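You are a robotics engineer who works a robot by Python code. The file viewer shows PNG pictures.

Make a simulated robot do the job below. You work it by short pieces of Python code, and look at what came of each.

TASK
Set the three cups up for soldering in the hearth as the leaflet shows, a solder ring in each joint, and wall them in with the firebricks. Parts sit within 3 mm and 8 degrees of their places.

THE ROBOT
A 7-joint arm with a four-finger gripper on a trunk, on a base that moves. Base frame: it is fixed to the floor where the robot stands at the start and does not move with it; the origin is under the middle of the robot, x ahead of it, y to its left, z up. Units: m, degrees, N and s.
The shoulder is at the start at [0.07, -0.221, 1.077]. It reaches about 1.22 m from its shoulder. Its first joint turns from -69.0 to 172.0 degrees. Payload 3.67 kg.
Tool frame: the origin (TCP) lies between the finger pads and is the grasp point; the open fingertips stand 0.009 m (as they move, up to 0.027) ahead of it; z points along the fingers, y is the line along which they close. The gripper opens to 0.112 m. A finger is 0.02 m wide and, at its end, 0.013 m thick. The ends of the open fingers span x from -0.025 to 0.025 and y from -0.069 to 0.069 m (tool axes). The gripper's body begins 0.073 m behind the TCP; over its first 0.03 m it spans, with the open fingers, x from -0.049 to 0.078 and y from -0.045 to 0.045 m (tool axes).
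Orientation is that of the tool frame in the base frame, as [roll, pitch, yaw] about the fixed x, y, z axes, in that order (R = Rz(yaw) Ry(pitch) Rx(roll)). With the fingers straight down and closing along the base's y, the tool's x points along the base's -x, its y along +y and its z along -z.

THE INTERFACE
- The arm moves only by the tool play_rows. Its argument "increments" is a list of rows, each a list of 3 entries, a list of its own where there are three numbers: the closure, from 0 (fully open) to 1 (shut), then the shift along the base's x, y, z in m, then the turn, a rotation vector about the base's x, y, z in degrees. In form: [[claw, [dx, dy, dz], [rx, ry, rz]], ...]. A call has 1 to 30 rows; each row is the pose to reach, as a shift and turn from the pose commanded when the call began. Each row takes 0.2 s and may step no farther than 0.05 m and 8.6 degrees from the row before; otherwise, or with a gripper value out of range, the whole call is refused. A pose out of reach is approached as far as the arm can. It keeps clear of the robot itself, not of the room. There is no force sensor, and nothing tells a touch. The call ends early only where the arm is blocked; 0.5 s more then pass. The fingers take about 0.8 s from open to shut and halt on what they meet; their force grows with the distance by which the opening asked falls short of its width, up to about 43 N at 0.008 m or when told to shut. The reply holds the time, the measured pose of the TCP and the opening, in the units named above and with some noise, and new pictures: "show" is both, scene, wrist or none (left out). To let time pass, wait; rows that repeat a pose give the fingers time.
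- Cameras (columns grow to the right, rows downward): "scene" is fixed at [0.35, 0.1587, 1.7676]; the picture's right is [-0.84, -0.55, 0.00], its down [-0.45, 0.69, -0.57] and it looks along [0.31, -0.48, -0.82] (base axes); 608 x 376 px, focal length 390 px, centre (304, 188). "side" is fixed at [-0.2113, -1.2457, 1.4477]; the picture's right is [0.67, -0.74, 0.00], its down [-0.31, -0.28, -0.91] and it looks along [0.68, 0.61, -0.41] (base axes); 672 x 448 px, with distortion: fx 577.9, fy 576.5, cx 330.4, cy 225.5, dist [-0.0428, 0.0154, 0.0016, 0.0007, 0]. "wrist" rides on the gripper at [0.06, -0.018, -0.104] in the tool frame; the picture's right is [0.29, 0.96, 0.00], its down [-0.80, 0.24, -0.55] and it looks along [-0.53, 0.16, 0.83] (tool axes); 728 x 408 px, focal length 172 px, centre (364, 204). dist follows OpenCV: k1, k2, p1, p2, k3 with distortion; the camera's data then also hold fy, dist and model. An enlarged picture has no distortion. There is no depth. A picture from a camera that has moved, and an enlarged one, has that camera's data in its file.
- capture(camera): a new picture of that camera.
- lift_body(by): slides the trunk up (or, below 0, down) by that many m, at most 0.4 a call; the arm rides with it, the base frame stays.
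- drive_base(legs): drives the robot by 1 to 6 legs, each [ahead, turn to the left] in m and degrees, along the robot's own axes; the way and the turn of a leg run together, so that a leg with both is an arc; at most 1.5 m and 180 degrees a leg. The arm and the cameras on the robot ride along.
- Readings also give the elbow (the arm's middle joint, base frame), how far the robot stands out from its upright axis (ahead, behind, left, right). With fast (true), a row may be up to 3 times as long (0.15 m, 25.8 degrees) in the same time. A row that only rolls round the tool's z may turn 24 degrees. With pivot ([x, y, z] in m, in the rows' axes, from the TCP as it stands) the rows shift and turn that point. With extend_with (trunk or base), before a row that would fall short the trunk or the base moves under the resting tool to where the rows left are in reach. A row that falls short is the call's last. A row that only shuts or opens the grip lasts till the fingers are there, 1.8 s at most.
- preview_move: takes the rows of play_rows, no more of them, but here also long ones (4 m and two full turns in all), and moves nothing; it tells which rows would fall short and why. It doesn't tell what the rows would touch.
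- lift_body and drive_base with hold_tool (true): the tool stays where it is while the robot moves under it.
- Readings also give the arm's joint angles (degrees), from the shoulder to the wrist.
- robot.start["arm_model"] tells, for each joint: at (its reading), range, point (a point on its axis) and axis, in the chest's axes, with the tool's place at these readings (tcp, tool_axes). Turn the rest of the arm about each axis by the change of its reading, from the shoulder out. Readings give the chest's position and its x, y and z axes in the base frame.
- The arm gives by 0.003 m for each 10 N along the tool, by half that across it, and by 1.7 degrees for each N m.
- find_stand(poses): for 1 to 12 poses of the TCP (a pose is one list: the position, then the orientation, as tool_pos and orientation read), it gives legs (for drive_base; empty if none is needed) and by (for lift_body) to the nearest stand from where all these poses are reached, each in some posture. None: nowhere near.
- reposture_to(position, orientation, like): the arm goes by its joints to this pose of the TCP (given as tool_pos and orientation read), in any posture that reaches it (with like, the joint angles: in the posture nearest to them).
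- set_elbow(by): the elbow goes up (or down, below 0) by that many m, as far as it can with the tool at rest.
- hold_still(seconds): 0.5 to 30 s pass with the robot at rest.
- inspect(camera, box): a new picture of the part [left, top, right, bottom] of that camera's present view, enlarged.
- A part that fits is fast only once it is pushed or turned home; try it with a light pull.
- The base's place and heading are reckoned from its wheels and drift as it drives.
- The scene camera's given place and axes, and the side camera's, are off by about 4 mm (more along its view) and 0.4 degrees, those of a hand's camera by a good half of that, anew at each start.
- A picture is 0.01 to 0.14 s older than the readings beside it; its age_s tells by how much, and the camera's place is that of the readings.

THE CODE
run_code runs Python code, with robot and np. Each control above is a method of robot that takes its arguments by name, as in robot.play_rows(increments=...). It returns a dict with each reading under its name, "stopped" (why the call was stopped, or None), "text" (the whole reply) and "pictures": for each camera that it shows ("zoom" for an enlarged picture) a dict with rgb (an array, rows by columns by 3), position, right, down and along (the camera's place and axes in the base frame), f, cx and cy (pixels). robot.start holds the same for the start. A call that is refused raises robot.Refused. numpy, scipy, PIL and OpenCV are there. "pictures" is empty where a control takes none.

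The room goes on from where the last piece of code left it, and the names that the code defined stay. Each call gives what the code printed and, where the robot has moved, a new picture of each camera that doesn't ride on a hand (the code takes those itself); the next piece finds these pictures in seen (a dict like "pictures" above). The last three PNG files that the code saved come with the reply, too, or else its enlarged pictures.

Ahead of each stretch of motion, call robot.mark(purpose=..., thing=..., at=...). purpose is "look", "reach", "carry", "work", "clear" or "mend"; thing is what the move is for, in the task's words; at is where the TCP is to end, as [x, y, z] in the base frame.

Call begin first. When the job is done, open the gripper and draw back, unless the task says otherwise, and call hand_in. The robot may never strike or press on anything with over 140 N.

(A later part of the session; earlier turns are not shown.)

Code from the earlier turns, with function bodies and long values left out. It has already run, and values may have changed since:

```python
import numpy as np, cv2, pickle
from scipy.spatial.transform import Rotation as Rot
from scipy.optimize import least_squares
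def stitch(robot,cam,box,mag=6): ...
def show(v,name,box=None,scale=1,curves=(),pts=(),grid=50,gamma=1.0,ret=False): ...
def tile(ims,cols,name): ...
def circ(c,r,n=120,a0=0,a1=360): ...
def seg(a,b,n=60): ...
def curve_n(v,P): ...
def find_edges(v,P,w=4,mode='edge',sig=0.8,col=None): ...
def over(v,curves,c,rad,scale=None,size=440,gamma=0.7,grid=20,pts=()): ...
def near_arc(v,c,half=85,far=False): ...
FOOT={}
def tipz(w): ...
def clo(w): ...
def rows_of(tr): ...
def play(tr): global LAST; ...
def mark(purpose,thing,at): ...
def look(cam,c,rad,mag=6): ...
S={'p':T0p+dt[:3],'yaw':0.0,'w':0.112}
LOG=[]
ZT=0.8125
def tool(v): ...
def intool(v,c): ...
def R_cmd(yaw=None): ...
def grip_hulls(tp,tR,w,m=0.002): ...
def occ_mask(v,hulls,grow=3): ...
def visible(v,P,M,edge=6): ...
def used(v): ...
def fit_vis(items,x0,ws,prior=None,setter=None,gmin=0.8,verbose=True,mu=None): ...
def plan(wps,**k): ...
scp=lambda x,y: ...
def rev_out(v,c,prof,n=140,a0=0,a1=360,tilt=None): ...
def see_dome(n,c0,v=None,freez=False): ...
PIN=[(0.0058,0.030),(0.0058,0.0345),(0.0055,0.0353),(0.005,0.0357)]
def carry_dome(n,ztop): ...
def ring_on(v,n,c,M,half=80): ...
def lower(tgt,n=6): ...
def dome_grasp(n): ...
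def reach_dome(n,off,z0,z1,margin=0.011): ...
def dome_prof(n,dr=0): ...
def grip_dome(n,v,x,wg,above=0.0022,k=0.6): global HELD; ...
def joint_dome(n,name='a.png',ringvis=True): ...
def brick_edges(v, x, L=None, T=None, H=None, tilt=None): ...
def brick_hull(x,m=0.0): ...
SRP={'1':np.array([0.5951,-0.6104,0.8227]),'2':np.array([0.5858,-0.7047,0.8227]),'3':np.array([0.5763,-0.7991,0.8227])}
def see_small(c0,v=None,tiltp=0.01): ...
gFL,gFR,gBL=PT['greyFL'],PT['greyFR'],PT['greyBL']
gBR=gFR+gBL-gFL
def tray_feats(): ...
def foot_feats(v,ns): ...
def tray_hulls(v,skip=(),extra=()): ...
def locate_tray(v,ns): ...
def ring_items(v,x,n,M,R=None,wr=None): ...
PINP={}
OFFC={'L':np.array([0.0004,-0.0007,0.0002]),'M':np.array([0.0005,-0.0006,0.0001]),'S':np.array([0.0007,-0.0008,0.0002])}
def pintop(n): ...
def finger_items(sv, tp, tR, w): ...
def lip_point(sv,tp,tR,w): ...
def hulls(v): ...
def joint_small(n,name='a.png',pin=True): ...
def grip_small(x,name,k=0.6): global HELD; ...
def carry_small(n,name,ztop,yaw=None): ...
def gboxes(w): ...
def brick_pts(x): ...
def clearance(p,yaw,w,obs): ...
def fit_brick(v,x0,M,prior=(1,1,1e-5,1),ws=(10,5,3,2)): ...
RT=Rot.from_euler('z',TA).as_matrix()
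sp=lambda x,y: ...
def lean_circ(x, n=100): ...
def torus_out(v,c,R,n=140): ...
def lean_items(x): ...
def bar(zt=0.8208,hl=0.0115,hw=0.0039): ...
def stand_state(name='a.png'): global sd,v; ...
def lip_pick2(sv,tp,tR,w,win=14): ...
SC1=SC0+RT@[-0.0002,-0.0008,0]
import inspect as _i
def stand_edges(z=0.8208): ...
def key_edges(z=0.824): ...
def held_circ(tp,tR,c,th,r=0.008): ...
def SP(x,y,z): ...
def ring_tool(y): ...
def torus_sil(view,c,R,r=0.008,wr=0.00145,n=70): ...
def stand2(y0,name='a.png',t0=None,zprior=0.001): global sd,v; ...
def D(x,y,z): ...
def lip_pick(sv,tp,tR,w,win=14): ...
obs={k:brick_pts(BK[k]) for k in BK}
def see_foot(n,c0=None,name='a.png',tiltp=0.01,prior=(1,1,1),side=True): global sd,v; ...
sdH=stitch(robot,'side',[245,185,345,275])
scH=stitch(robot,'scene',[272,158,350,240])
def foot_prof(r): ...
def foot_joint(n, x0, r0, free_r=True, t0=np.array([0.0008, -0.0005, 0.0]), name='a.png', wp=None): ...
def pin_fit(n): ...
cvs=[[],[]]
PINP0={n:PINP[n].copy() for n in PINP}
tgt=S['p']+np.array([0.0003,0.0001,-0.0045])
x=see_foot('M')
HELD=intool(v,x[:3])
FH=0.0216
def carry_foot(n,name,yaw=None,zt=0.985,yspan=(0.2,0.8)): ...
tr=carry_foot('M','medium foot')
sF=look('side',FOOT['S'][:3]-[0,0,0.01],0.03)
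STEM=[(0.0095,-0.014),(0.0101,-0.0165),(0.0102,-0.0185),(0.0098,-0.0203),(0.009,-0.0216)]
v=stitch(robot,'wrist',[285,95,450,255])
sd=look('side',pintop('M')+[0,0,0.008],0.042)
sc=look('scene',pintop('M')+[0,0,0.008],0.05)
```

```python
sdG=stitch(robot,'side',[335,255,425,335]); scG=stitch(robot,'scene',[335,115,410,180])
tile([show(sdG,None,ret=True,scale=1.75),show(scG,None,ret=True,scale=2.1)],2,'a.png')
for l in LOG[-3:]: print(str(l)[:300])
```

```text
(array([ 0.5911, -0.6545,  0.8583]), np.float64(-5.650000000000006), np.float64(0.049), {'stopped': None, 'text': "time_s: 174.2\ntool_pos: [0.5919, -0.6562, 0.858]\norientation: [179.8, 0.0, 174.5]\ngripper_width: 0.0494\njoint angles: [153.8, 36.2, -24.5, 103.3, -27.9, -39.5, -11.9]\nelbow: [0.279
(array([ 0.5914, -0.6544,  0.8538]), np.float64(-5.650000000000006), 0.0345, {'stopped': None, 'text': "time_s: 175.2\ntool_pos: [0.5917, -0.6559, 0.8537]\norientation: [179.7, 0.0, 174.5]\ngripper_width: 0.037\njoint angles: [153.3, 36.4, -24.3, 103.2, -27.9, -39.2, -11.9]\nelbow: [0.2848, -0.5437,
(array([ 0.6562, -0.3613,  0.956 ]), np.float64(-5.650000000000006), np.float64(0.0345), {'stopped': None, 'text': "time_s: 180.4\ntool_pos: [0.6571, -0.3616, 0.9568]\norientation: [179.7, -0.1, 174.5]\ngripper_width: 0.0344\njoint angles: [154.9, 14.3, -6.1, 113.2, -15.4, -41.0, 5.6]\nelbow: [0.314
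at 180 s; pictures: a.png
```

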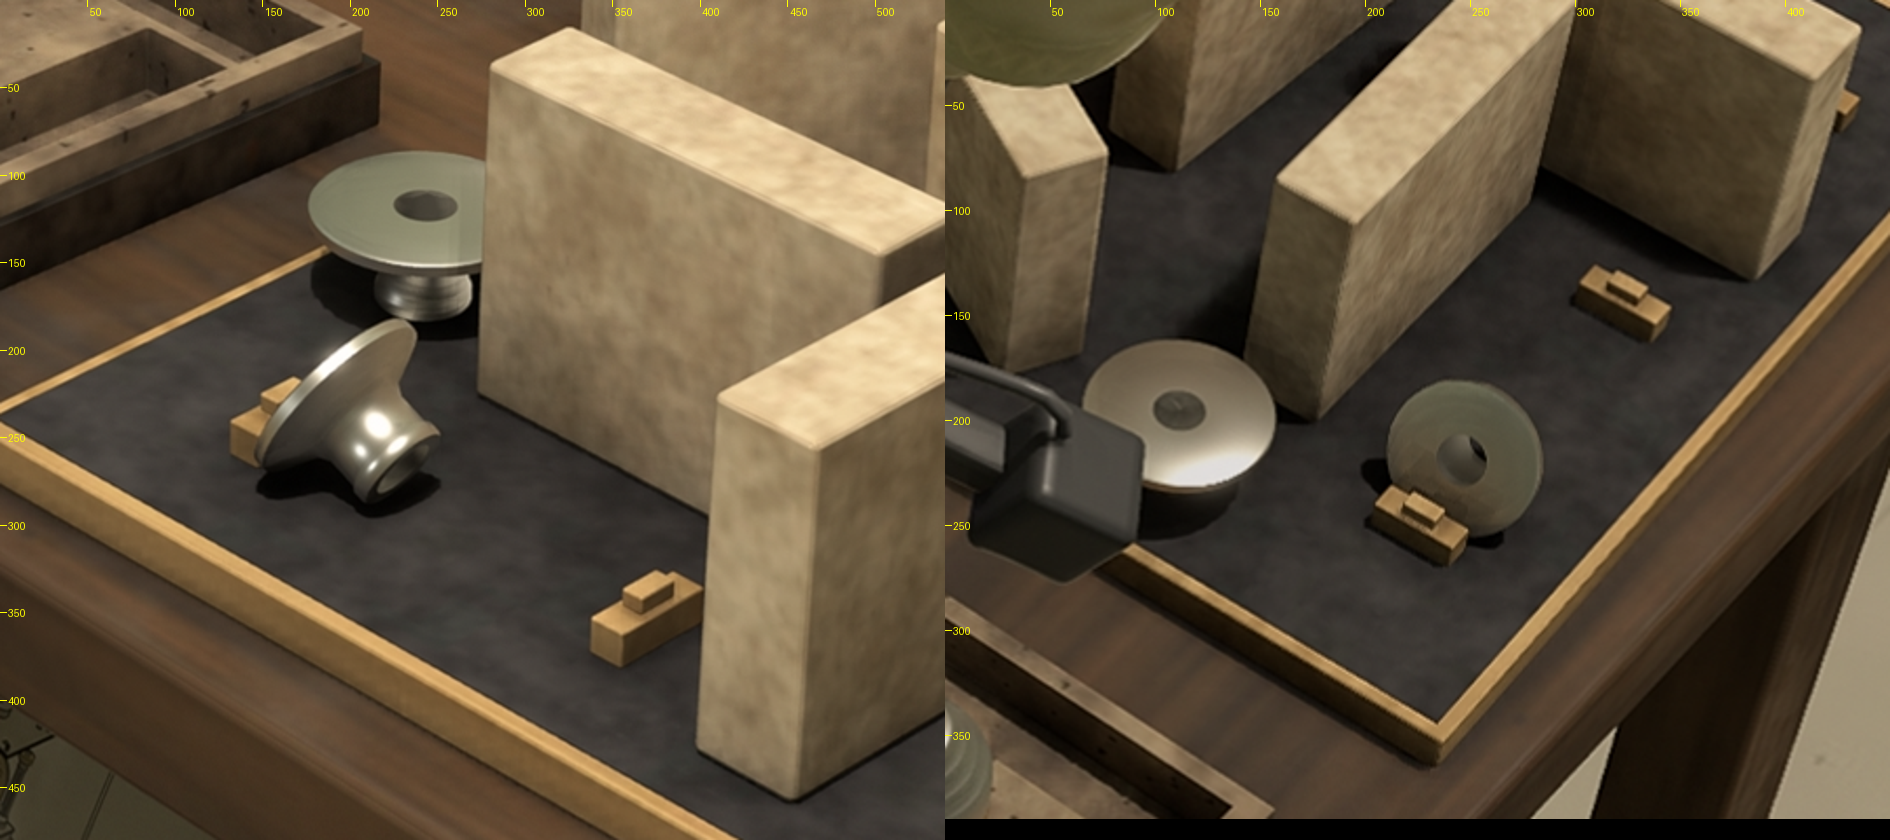

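```python
R_=rows_of(tr); print(set(r[0] for r in R_), rows_of([(S['p'],S['yaw'],0.0345)])[0][0], clo(0.0345))
import dis
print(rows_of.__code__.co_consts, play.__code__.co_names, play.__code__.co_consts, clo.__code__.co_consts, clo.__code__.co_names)
print(LAST['text'])
for l in LOG:
    r=l[3]; print(r['time_s'],np.round(l[0],3),'order %.4f read %.4f'%(l[2],r['gripper_width']), r['stopped'])
```

```text
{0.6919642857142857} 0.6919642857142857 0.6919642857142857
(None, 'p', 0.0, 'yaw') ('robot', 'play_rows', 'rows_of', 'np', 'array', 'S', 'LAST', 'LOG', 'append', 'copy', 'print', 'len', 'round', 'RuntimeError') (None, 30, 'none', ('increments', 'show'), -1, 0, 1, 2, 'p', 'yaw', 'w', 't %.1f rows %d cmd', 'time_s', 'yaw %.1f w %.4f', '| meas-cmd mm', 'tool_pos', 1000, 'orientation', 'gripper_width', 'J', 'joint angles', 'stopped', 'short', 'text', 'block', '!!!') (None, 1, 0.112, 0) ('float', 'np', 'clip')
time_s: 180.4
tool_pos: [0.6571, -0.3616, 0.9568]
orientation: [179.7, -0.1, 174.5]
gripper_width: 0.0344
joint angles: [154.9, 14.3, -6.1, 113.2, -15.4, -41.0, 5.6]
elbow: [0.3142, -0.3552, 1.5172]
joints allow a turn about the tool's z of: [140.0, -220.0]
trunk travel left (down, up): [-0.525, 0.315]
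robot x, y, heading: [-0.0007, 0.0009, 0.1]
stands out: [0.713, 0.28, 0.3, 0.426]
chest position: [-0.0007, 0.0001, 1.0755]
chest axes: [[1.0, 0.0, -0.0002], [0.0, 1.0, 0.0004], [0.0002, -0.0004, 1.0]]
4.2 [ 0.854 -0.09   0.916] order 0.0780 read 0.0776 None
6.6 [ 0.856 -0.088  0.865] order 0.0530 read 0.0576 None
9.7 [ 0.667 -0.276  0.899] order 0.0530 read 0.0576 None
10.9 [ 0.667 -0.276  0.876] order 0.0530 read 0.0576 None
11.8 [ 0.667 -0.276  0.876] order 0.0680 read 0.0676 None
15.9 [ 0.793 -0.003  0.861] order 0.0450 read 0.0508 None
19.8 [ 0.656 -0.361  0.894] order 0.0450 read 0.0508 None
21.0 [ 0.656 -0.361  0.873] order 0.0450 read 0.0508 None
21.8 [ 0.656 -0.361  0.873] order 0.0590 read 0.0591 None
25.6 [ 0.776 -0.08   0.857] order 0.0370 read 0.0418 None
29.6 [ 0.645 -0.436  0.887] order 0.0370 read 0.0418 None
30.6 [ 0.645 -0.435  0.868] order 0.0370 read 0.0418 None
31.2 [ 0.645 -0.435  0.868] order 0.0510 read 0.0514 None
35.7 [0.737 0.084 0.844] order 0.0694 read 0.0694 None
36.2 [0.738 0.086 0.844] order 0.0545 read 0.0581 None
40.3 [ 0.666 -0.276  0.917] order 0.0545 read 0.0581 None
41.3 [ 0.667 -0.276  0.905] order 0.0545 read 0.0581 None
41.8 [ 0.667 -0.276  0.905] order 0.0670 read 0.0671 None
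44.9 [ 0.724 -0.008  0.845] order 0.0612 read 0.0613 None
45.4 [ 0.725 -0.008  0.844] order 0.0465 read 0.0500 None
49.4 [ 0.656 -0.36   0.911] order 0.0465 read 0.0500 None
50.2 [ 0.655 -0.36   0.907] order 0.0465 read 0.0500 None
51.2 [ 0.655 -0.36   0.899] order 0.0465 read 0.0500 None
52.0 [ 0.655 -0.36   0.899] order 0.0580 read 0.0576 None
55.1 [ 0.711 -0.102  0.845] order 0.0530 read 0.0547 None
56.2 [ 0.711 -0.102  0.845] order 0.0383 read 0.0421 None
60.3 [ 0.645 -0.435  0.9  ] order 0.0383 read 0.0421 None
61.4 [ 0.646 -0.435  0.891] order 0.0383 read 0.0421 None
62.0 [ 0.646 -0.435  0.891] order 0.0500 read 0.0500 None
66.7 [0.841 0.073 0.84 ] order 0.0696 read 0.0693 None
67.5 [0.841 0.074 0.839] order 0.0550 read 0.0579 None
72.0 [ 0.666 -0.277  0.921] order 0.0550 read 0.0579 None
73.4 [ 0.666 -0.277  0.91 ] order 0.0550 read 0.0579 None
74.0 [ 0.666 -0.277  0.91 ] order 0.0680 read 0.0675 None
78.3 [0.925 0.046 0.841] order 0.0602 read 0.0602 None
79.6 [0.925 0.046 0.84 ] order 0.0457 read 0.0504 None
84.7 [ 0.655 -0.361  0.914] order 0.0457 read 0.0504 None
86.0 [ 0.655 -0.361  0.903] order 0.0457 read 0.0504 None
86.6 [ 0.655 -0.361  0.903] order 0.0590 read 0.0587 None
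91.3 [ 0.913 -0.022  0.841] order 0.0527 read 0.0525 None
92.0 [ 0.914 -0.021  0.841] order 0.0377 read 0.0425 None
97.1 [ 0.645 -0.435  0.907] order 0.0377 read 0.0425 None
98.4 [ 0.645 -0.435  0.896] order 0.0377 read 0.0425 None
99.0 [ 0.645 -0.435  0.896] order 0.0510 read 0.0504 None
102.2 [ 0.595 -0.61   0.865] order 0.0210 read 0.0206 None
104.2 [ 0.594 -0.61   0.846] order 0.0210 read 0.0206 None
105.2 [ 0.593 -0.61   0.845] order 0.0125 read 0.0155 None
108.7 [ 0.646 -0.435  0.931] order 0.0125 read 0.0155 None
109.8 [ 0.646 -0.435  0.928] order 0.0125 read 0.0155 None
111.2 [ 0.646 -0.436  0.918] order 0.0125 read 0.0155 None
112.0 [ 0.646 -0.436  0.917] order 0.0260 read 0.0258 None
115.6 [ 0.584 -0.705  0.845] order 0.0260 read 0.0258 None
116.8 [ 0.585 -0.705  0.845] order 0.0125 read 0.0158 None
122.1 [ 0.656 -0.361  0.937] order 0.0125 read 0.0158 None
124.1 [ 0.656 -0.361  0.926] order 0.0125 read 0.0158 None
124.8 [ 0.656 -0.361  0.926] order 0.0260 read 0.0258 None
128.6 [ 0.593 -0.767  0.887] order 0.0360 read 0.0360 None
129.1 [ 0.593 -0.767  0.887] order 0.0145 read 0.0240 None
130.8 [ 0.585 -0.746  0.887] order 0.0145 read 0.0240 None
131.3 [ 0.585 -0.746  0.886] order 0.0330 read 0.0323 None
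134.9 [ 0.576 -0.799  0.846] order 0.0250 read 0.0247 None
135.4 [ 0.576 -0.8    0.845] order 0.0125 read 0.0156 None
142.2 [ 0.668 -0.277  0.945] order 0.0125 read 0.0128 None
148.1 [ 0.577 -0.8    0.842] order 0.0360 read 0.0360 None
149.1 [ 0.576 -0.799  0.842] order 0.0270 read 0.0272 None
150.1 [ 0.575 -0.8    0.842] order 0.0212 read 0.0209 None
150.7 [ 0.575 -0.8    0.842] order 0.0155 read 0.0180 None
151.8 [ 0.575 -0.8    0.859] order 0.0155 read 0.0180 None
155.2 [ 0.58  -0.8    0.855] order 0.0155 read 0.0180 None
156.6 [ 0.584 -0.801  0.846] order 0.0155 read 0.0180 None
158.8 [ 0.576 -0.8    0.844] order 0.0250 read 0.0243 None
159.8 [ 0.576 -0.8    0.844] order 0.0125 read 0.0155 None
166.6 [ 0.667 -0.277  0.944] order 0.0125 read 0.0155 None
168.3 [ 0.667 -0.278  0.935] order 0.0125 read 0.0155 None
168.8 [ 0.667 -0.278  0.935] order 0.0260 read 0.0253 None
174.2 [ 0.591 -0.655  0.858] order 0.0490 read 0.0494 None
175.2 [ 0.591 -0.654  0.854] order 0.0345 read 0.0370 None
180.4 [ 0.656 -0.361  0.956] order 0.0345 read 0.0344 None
at 180 s; pictures: none, as the robot has not moved
```

```python
def axis_R(az,el):
    # foot's up axis (flange normal): azimuth az, elevation el
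    n=np.array([np.cos(el)*np.cos(az),np.cos(el)*np.sin(az),np.sin(el)]); t=np.array([-np.sin(az),np.cos(az),0]); return np.stack([np.cross(t,n),t,n],1)
def rev_sil2(view,c,R,prof,n=100):
    a=np.linspace(0,2*np.pi,n,endpoint=False); pr=np.array(prof); t=np.linspace(0,len(pr)-1,4*(len(pr)-1)+1); pr=np.stack([np.interp(t,np.arange(len(pr)),pr[:,k]) for k in (0,1)],1)
    P=np.stack([np.stack([r*np.cos(a),r*np.sin(a),0*a+z],-1) for r,z in pr])@R.T+c
    _,nn=curve_n(view,P[len(pr)//2]); cu=view.proj(P[len(pr)//2]); sg=np.sign(((cu-cu.mean(0))*nn).sum()); sc=(view.proj(P)*(sg*nn)).sum(-1)
    w=np.exp((sc-sc.max(0))/0.3); w/=w.sum(0); return (P*w[...,None]).sum(0)
def ring3(c,R,r,z,n=60):
    a=np.linspace(0,2*np.pi,n,endpoint=False); return np.stack([r*np.cos(a),r*np.sin(a),0*a+z],-1)@R.T+c
c_top=scG.onz((245.5,218),0.832) if True else None
print(c_top)
def fcur(x):
    R=axis_R(x[3],x[4]); c=x[:3]
    return [(scG,rev_sil2(scG,c,R,foot_prof(0.020))),(scG,ring3(c,R,0.0066,0)),(sdG,rev_sil2(sdG,c,R,foot_prof(0.020))),(sdG,ring3(c,R,0.0066,-0.0216))]
# hand picks for a start
def f0(x):
    R=axis_R(x[3],x[4]); c=x[:3]
    return np.r_[scG.proj(c)-(246,218),sdG.proj(c-R[:,2]*0.001)-(191,224),sdG.proj(c-R[:,2]*0.0216)-(229,267),(c[2]-0.020*np.cos(x[4])-0.002*np.sin(x[4])-ZT)*2000]
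s=least_squares(f0,[0.59,-0.62,0.831,np.radians(90),np.radians(27)],x_scale=[.001,.001,.001,.05,.05]); xf=s.x; print(xf[:3],np.degrees(xf[3:]),s.fun.round(1))
for wn in (4,2):
    C_=fcur(xf); E=[find_edges(a,b,wn,'edge',sig=1.0) for a,b in C_]; OK=[e[2]>0.8 for e in E]
    def fr(x): return np.arcsinh(2*np.concatenate([((a.proj(b)-e[0])*e[1]).sum(1)[ok] for (a,b),e,ok in zip(fcur(x),E,OK)]))
    xf=least_squares(fr,xf,x_scale=[.001,.001,.001,.05,.05],loss='soft_l1').x
print(xf[:3],np.degrees(xf[3:]),'stem end',xf[:3]-axis_R(*xf[3:])[:,2]*0.0216)
C_=fcur(xf)
tile([show(sdG,None,ret=True,scale=4.5,box=(110,160,280,310),curves=[C_[2][1],C_[3][1]]),show(scG,None,ret=True,scale=5,box=(180,160,320,290),curves=[C_[0][1],C_[1][1]])],2,'a.png')
print(SRP)
```

```text
[ 0.5928 -0.623   0.832 ]
[ 0.5925 -0.6236  0.8314] [82.3835 24.4769] [ 0.3  0.2  0.1 -0.5  0.1  0.2 -0.3]
[ 0.5925 -0.6234  0.831 ] [85.4108 24.3395] stem end [ 0.5909 -0.643   0.8221]
{'1': array([ 0.5949, -0.6103,  0.8227]), '2': array([ 0.5858, -0.7047,  0.8227]), '3': array([ 0.5763, -0.7991,  0.8227])}
at 180 s; pictures: a.png
```

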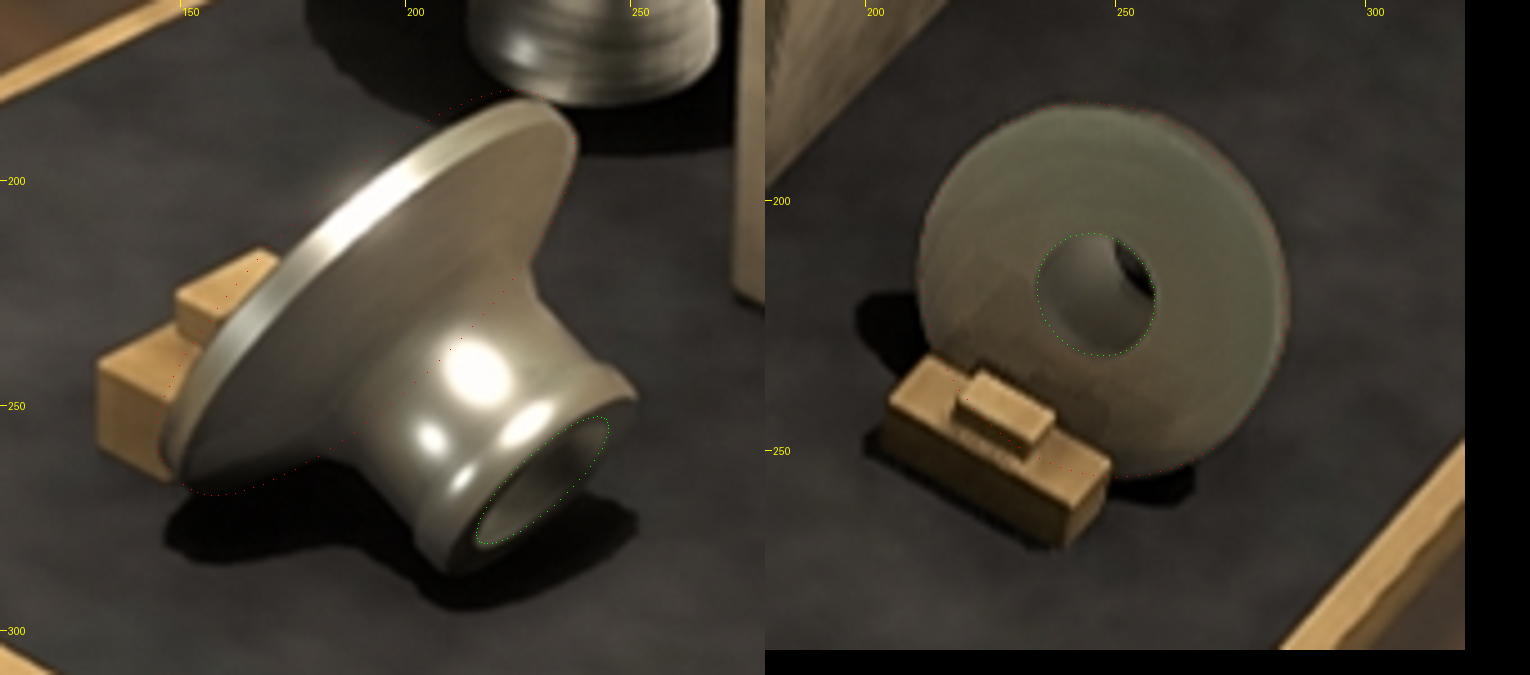

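```python
XF=xf.copy()
def foot_pts(c,R,r):
    pr=[(r,0),(r,-0.002),(r*0.6,0),(0.0115,-0.006),(0.0095,-0.012),(0.0102,-0.0185),(0.0095,-0.0216)]
    return np.concatenate([ring3(np.array(c),R,a,z,48) for a,z in pr])
def stand_pts(c):
    return np.array([np.r_[c[:2],0]+np.array([a,b,0])@RT.T+[0,0,z] for a in np.linspace(-.0116,.0116,9) for b in (-.0039,0,.0039) for z in (0.815,0.8208)]+[np.r_[c[:2],0]+np.array([a,b,0])@RT.T+[0,0,0.824] for a in (-.0045,0,.0045) for b in (-.0024,.0024)])
def peg_pts(x,y): return np.concatenate([circ([x,y,z],0.006,20) for z in (0.815,0.8198)])
print(gFR,gBR,gBL,gFL)
rim=np.concatenate([seg(a,b,200) for a,b in ((gFR,gBR),(gBR,gBL),(gBL,gFL),(gFL,gFR))])
OB=dict(obs); OB.update(fM=foot_pts(XF[:3],axis_R(*XF[3:]),0.020),fL=foot_pts(FOOT['L'][:3],np.eye(3),0.024),fS=foot_pts(FOOT['S'][:3],np.eye(3),0.016),st1=stand_pts(SRP['1']),st2=stand_pts(SRP['2']),st3=stand_pts(SC1),peg=np.concatenate([peg_pts(0.6445,-0.806),peg_pts(0.664,-0.617),peg_pts(0.654,-0.7115)]),rim=rim)
for n,yws,oxs in (('S',range(74,103,4),(-0.014,)),('L',range(102,127,3),(0.014,0.016))):
    f=FOOT[n]; w=2*f[3]+0.008
    for zt in (0.821,0.818):
      for ox in oxs:
        for yw in yws:
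            p=np.r_[f[:2],zt+tipz(w)]-R_cmd(yw)@np.array([ox,0,0])
            cl=[clearance(p+[0,0,dz],yw,w,{k:OB[k] for k in OB if k!='f'+n}) for dz in (0,0.01,0.02,0.03)]
            cl={k:min(c[k] for c in cl) for k in cl[0]}
            print(n,zt,ox,yw,{k:c for k,c in cl.items() if c<12})
```

```text
[ 0.5362 -0.8413  0.8125] [ 0.816  -0.8691  0.8125] [ 0.8437 -0.5889  0.8125] [ 0.5639 -0.5612  0.8124]
S 0.821 -0.014 74 {'rim': 8.5}
S 0.821 -0.014 78 {'rim': 8.5}
S 0.821 -0.014 82 {'rim': 8.5}
S 0.821 -0.014 86 {'rim': 8.6}
S 0.821 -0.014 90 {'rim': 8.5}
S 0.821 -0.014 94 {'peg': 11.6, 'rim': 8.5}
S 0.821 -0.014 98 {'peg': 11.5, 'rim': 8.5}
S 0.821 -0.014 102 {'peg': 11.7, 'rim': 8.5}
S 0.818 -0.014 74 {'rim': 5.5}
S 0.818 -0.014 78 {'rim': 5.5}
S 0.818 -0.014 82 {'rim': 5.6}
S 0.818 -0.014 86 {'rim': 5.6}
S 0.818 -0.014 90 {'rim': 5.5}
S 0.818 -0.014 94 {'peg': 11.6, 'rim': 5.5}
S 0.818 -0.014 98 {'peg': 11.4, 'rim': 5.5}
S 0.818 -0.014 102 {'peg': 11.7, 'rim': 5.5}
L 0.821 0.014 102 {'A': -0.0, 'fM': 10.4, 'st1': 10.8, 'rim': 8.5}
L 0.821 0.014 105 {'A': 1.1, 'B': 11.7, 'fM': 10.2, 'st1': 10.8, 'rim': 8.5}
L 0.821 0.014 108 {'A': 3.6, 'B': 10.1, 'fM': 10.5, 'st1': 10.6, 'rim': 8.6}
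L 0.821 0.014 111 {'A': 6.1, 'B': 8.3, 'fM': 11.0, 'st1': 10.2, 'rim': 8.5}
L 0.821 0.014 114 {'A': 8.5, 'B': 6.6, 'fM': 11.4, 'st1': 9.9, 'rim': 8.5}
L 0.821 0.014 117 {'A': 10.8, 'B': 4.7, 'fM': 11.6, 'st1': 10.1, 'rim': 8.5}
L 0.821 0.014 120 {'B': 2.8, 'fM': 11.6, 'st1': 9.0, 'rim': 8.5}
L 0.821 0.014 123 {'B': 0.9, 'fM': 11.6, 'st1': 7.5, 'rim': 8.5}
L 0.821 0.014 126 {'B': -1.1, 'fM': 11.3, 'st1': 6.5, 'rim': 8.5}
L 0.821 0.016 102 {'A': 1.0, 'fM': 11.3, 'st1': 10.8, 'rim': 8.5}
L 0.821 0.016 105 {'A': 3.1, 'fM': 10.8, 'st1': 10.8, 'rim': 8.5}
L 0.821 0.016 108 {'A': 5.6, 'fM': 10.7, 'st1': 10.6, 'rim': 8.5}
L 0.821 0.016 111 {'A': 8.1, 'B': 10.3, 'fM': 11.0, 'st1': 10.2, 'rim': 8.5}
L 0.821 0.016 114 {'A': 10.5, 'B': 8.6, 'fM': 11.4, 'st1': 9.8, 'rim': 8.5}
L 0.821 0.016 117 {'B': 6.7, 'fM': 11.6, 'st1': 9.4, 'rim': 8.5}
L 0.821 0.016 120 {'B': 4.8, 'fM': 11.6, 'st1': 9.7, 'rim': 8.5}
L 0.821 0.016 123 {'B': 2.9, 'fM': 11.6, 'st1': 7.9, 'rim': 8.5}
L 0.821 0.016 126 {'B': 0.9, 'fM': 11.3, 'st1': 6.5, 'rim': 8.5}
L 0.818 0.014 102 {'A': -0.0, 'fM': 10.4, 'st1': 10.8, 'rim': 5.5}
L 0.818 0.014 105 {'A': 1.1, 'B': 11.7, 'fM': 10.2, 'st1': 10.8, 'rim': 5.5}
L 0.818 0.014 108 {'A': 3.6, 'B': 10.1, 'fM': 10.5, 'st1': 10.6, 'rim': 5.7}
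L 0.818 0.014 111 {'A': 6.1, 'B': 8.3, 'fM': 11.0, 'st1': 10.2, 'rim': 5.5}
L 0.818 0.014 114 {'A': 8.5, 'B': 6.6, 'fM': 11.4, 'st1': 9.9, 'rim': 5.5}
L 0.818 0.014 117 {'A': 10.8, 'B': 4.7, 'fM': 11.6, 'st1': 10.0, 'rim': 5.5}
L 0.818 0.014 120 {'B': 2.8, 'fM': 11.6, 'st1': 9.0, 'rim': 5.5}
L 0.818 0.014 123 {'B': 0.9, 'fM': 11.6, 'st1': 7.5, 'rim': 5.5}
L 0.818 0.014 126 {'B': -1.1, 'fM': 11.3, 'st1': 6.5, 'rim': 5.5}
L 0.818 0.016 102 {'A': 1.0, 'fM': 11.3, 'st1': 10.8, 'rim': 5.5}
L 0.818 0.016 105 {'A': 3.1, 'fM': 10.8, 'st1': 10.8, 'rim': 5.5}
L 0.818 0.016 108 {'A': 5.6, 'fM': 10.7, 'st1': 10.6, 'rim': 5.5}
L 0.818 0.016 111 {'A': 8.1, 'B': 10.3, 'fM': 11.0, 'st1': 10.2, 'rim': 5.5}
L 0.818 0.016 114 {'A': 10.5, 'B': 8.6, 'fM': 11.4, 'st1': 9.8, 'rim': 5.5}
L 0.818 0.016 117 {'B': 6.7, 'fM': 11.6, 'st1': 9.4, 'rim': 5.5}
L 0.818 0.016 120 {'B': 4.8, 'fM': 11.6, 'st1': 9.7, 'rim': 5.5}
L 0.818 0.016 123 {'B': 2.9, 'fM': 11.6, 'st1': 7.9, 'rim': 5.5}
L 0.818 0.016 126 {'B': 0.9, 'fM': 11.3, 'st1': 6.5, 'rim': 5.5}
at 180 s; pictures: none, as the robot has not moved
```

```python
f=FOOT['S']; yw=86.0; wS=0.046
tgt=np.r_[f[:2],0.821+tipz(0.032)]-R_cmd(yw)@np.array([-0.0135,0,0])-np.array([0.0005,-0.0003,0.0006])
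tr=plan([np.r_[tgt[:2],0.958],tgt],rad=[0.04],yaw=yw,yspan=(0.03,0.68),w=wS,wspan=(0.1,0.5),v0=0.01,v1=0.002)
for q,y_,w_ in tr: 
    cl=clearance(q,y_,w_,OB); k=min(cl,key=cl.get); print(q.round(4),round(y_,1),round(w_,4),k,cl[k])
print(robot.preview_move(increments=rows_of(tr))['text'][:500])
```

```text
[ 0.6566 -0.3667  0.956 ] -5.7 0.0345 fL 198.8
[ 0.6578 -0.3814  0.9561] -5.6 0.0345 fL 186.2
[ 0.6598 -0.4056  0.9562] -4.2 0.0345 fL 166.6
[ 0.6625 -0.439   0.9563] 1.1 0.0345 A 136.9
[ 0.6651 -0.4704  0.9565] 8.9 0.0345 A 110.4
[ 0.6672 -0.4957  0.9566] 16.6 0.0345 A 89.6
[ 0.669  -0.5184  0.9567] 24.4 0.0393 A 69.9
[ 0.6708 -0.5397  0.9568] 32.1 0.0393 A 55.9
[ 0.6725 -0.5605  0.9568] 39.9 0.046 A 45.6
[ 0.6741 -0.5812  0.9569] 47.6 0.046 A 43.0
[ 0.6759 -0.6025  0.957 ] 55.4 0.046 A 43.1
[ 0.6777 -0.625   0.9571] 63.2 0.046 A 43.2
[ 0.6798 -0.6501  0.9572] 70.9 0.046 A 43.4
[ 0.6822 -0.6797  0.9574] 78.4 0.046 C 43.5
[ 0.6846 -0.709   0.9575] 83.6 0.046 B 43.7
[ 0.6868 -0.7365  0.9576] 85.9 0.046 C 43.8
[ 0.6889 -0.7621  0.9577] 86.0 0.046 C 43.9
[ 0.6909 -0.7859  0.9578] 86.0 0.046 E 44.0
[ 0.6926 -0.8074  0.9551] 86.0 0.046 C 42.2
[ 0.6939 -0.8229  0.943 ] 86.0 0.046 C 34.0
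[ 0.6943 -0.8285  0.9259] 86.0 0.046 C 25.4
[ 0.6944 -0.8289  0.9096] 86.0 0.046 C 22.8
[ 0.6944 -0.8289  0.8952] 86.0 0.046 C 22.8
[ 0.6944 -0.8289  0.8826] 86.0 0.046 C 22.8
[ 0.6944 -0.8289  0.872 ] 86.0 0.046 fS 13.5
[ 0.6944 -0.8289  0.8632] 86.0 0.046 fS 7.2
[ 0.6944 -0.8289  0.8563] 86.0 0.046 fS 6.5
[ 0.6944 -0.8289  0.8513] 86.0 0.046 fS 6.5
[ 0.6944 -0.8289  0.8482] 86.0 0.046 fS 6.5
[ 0.6944 -0.8289  0.8469] 86.0 0.046 fS 6.5
every row is in reach
at 180 s; pictures: scene, side
```

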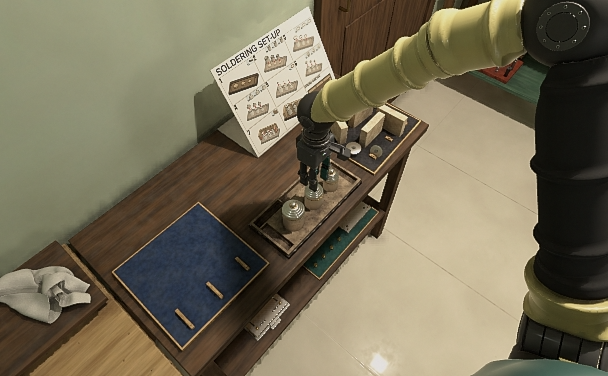

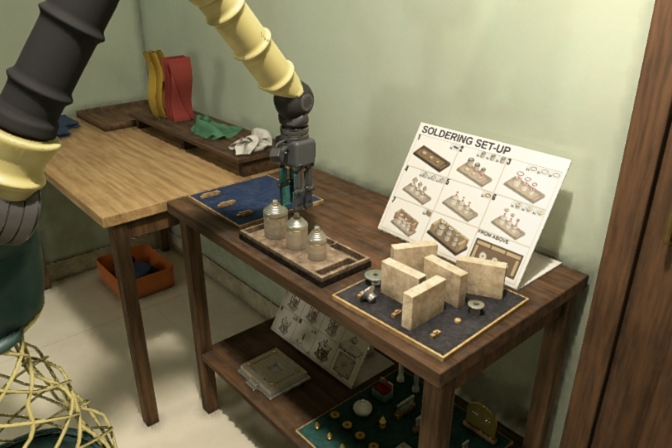

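```python
mark('reach','small foot',tgt)
play(tr)
def foot_prof(r): return [(r-0.0002,0),(r,-0.0003),(r,-0.0018),(r-0.0003,-0.002)]
src=_i.getsource(see_foot).replace("[(f[3]-0.0003,0),(f[3],-0.0005),(f[3],-0.0025),(f[3]-0.0003,-0.003)]","foot_prof(f[3])").replace("[300,110,440,250]","[290,110,440,260]").replace("M,clip=5)","M,rng=(0.005,0.005,0.003),step=0.0005,clip=5)")
exec(src)
for n,r in zip('LMS',(0.024,0.020,0.016)): FOOT[n][3]=r
x=see_foot('S')
```

```text
t 187.2 rows 30 cmd [ 0.6944 -0.8289  0.8469] yaw 86.0 w 0.0460 | meas-cmd mm [ 1.4 -1.2  0. ] [-179.9, 0.0, -94.0] w 0.0463 J [138.8, 57.0, 2.3, 69.0, -47.7, -63.4, -104.0]
fit [ 0.6959 -0.8175  0.8338 -0.0295 -0.007 ] mad 0.26 n 190
foot top in tool [-0.0135 -0.0002  0.0137] tilt [-1.7 -0.4] tips below top 0.0123 tool-cmd [ 0.3 -0.3  0.9] chest [0.0009, -0.0095, 1.0758]
at 187 s; pictures: scene, side, a.png
```

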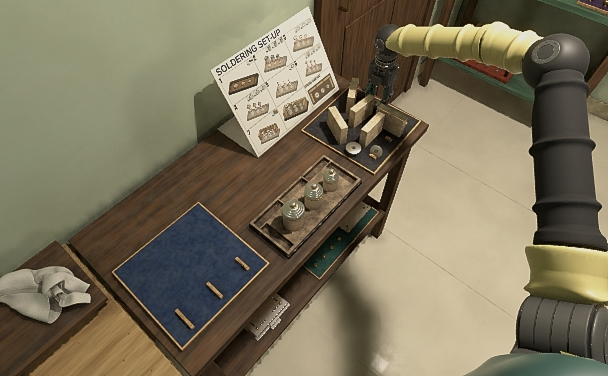

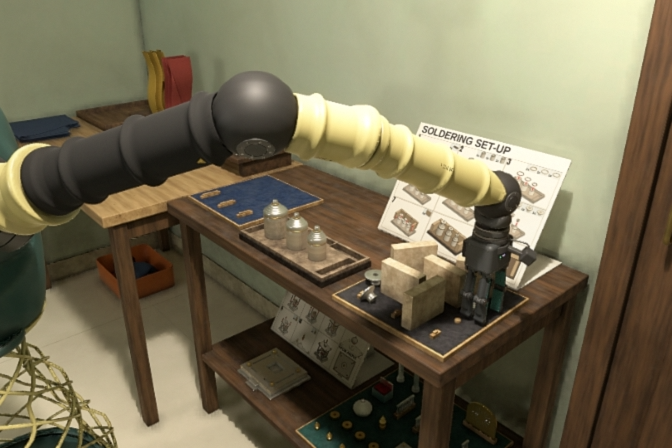

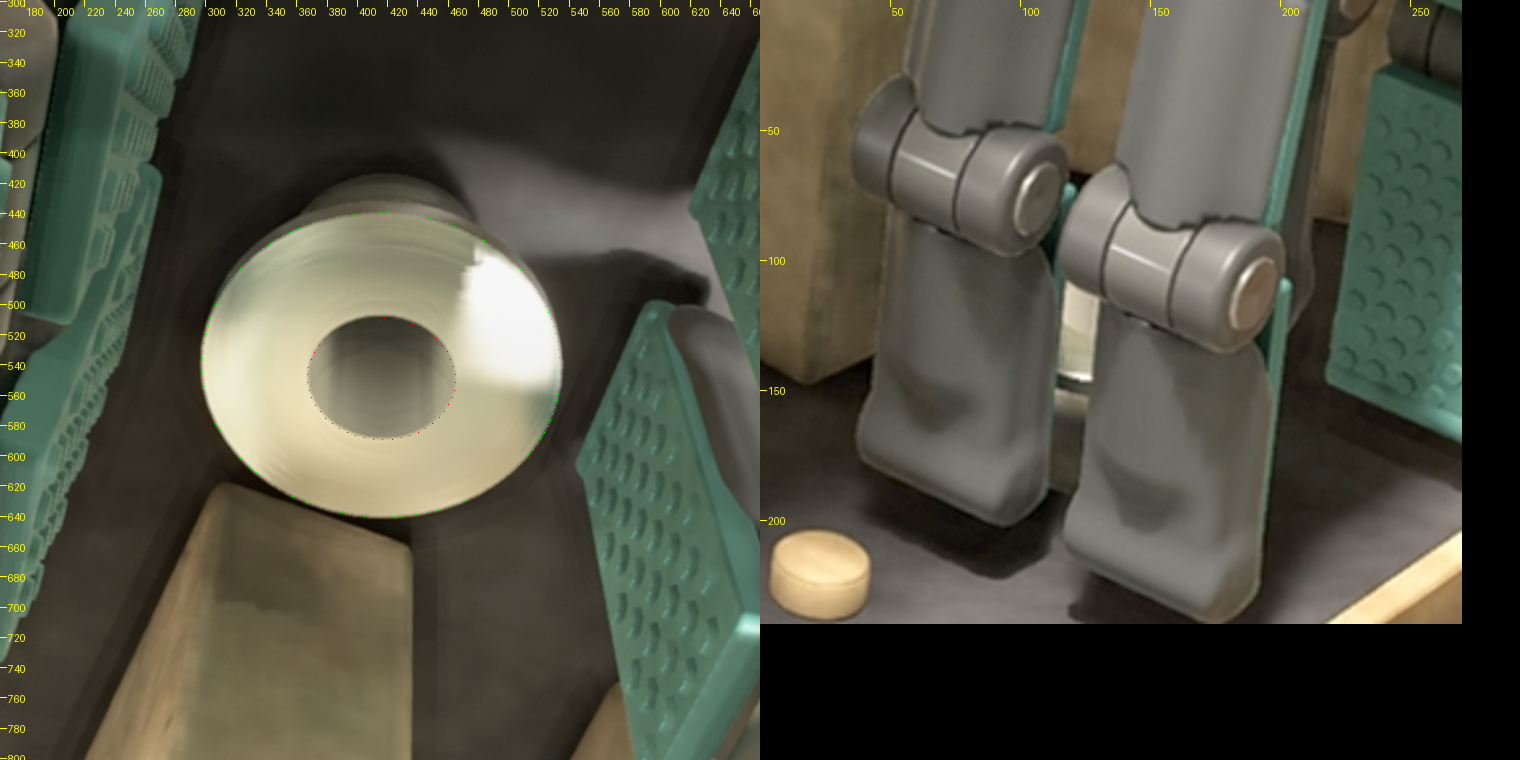

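```python
mark('reach','small foot',S['p'])
play([(S['p'].copy(),S['yaw'],0.024)])
x=see_foot('S',tiltp=0.05)
r=robot.capture(camera='wrist'); print(r.get('gripper_width'))
```

```text
t 188.0 rows 1 cmd [ 0.6944 -0.8289  0.8469] yaw 86.0 w 0.0240 | meas-cmd mm [0.  0.1 0.9] [-179.9, 0.1, -94.0] w 0.0317 J [139.0, 57.0, 2.2, 69.2, -47.7, -63.5, -103.9]
fit [ 0.6941 -0.8168  0.8331 -0.0116 -0.0078] mad 0.26 n 138
foot top in tool [-0.0132  0.0001  0.0154] tilt [-0.7 -0.4] tips below top 0.0111 tool-cmd [ 0.6 -0.1  2.6] chest [0.001, -0.0095, 1.0758]
None
at 188 s; pictures: scene, side, a.png
```

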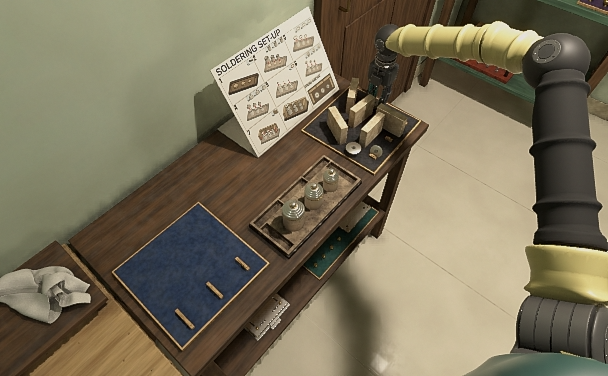

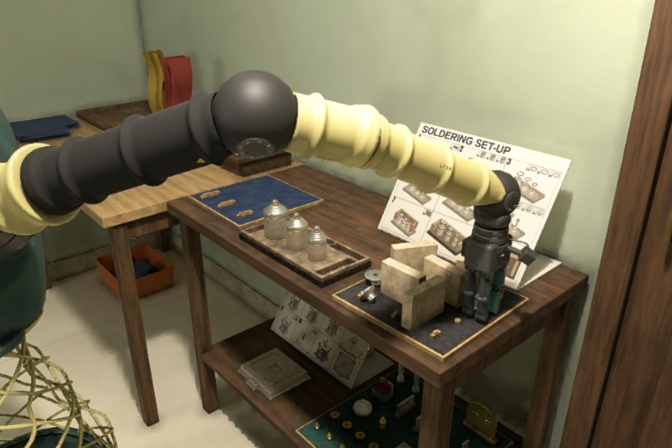

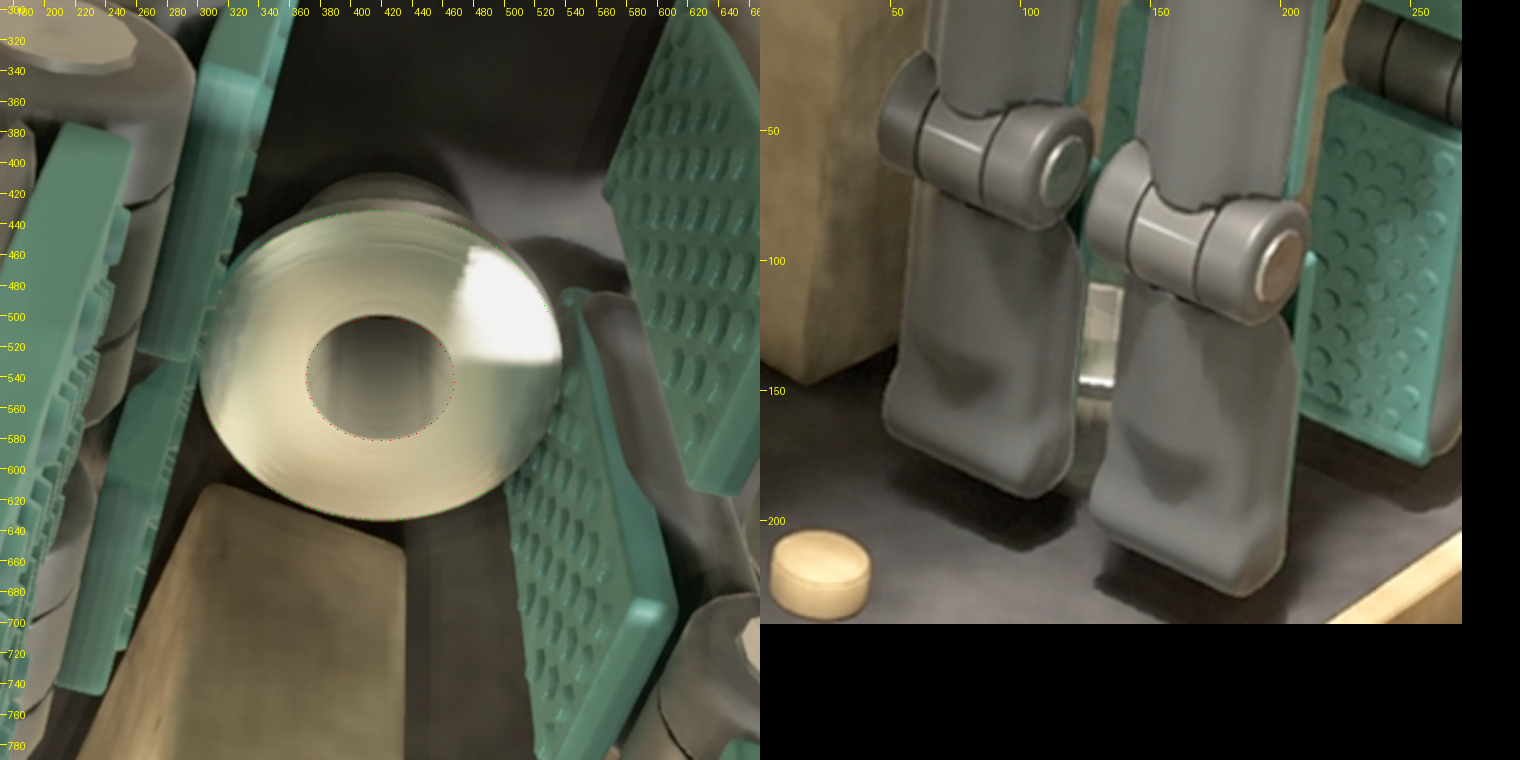

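```python
def held_foot(n,h0,vv=None,tiltp=0.05):
    vv=stitch(robot,'wrist',[290,110,440,260]) if vv is None else vv
    f=FOOT[n]; tp,tR=tool(vv); M=occ_mask(vv,grip_hulls(tp,tR,LAST['gripper_width'],0.0003),2); Fl=np.diag([1.,-1,-1])
    def pose(y): return tp+tR@y[:3], tR@Rot.from_rotvec([y[3],y[4],0]).as_matrix()@Fl
    def it(y):
        c,R=pose(y); return [(vv,ring3(c,R,f[4],0,50),'edge',M),(vv,rev_sil2(vv,c,R,foot_prof(f[3]),140),'edge',M)]
    y=fit_vis(it,np.r_[h0[:3],0,0] if len(h0)==3 else h0,(6,3,2),prior=[1,0.0003,1,tiltp,tiltp],verbose=False)
    print('held',y[:3].round(4),'tilt about tool x,y',np.degrees(y[3:]).round(1),'w',LAST['gripper_width'])
    return y,vv
HELD=intool(v,x[:3])
tr=carry_foot('S','small foot',yaw=50.0,zt=0.975,yspan=(0.3,0.8))
print([tuple(np.round(q,3).tolist()) for q,_,_ in tr])
play(tr[:2])
yH,vv=held_foot('S',HELD)
show(vv,'b.png',curves=used(vv))
assert LAST['gripper_width']>0.030 and abs(yH[2]-HELD[2])<0.002
play(tr[2:])
yH,v=held_foot('S',yH); sd=look('side',pintop('S')+[0,0,0.008],0.042)
tile([show(v,None,ret=True,scale=1.0,curves=used(v)),show(sd,None,ret=True,scale=3.5)],2,'a.png')
```

```text
[(0.694, -0.829, 0.85), (0.694, -0.829, 0.859), (0.694, -0.829, 0.874), (0.694, -0.829, 0.894), (0.694, -0.829, 0.92), (0.694, -0.825, 0.95), (0.69, -0.797, 0.97), (0.684, -0.761, 0.971), (0.679, -0.726, 0.971), (0.674, -0.694, 0.972), (0.67, -0.663, 0.972), (0.665, -0.634, 0.973), (0.661, -0.607, 0.973), (0.657, -0.582, 0.973), (0.654, -0.558, 0.974), (0.651, -0.537, 0.974), (0.648, -0.517, 0.974), (0.645, -0.499, 0.974), (0.643, -0.483, 0.975), (0.64, -0.469, 0.975), (0.639, -0.457, 0.974), (0.637, -0.449, 0.967), (0.637, -0.446, 0.959), (0.637, -0.446, 0.952), (0.637, -0.446, 0.947), (0.637, -0.446, 0.944), (0.637, -0.446, 0.943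)]
t 188.9 rows 2 cmd [ 0.6944 -0.8289  0.8592] yaw 86.0 w 0.0240 | meas-cmd mm [ 1.8 -0.4  0.1] [-179.9, 0.1, -94.0] w 0.0317 J [140.0, 56.7, 1.9, 69.2, -47.6, -64.3, -103.9]
held [-0.0132  0.0001  0.0154] tilt about tool x,y [0.3 1. ] w 0.0317
t 194.8 rows 25 cmd [ 0.637  -0.446   0.9429] yaw 50.0 w 0.0240 | meas-cmd mm [ 0.3  0.2 -0.4] [-179.9, 0.0, -130.1] w 0.0317 J [157.9, 31.8, -4.0, 112.7, -39.2, -47.1, -38.2]
held [-0.0132  0.0001  0.0154] tilt about tool x,y [0.9 1.2] w 0.0317
at 195 s; pictures: scene, side, b.png, a.png
```

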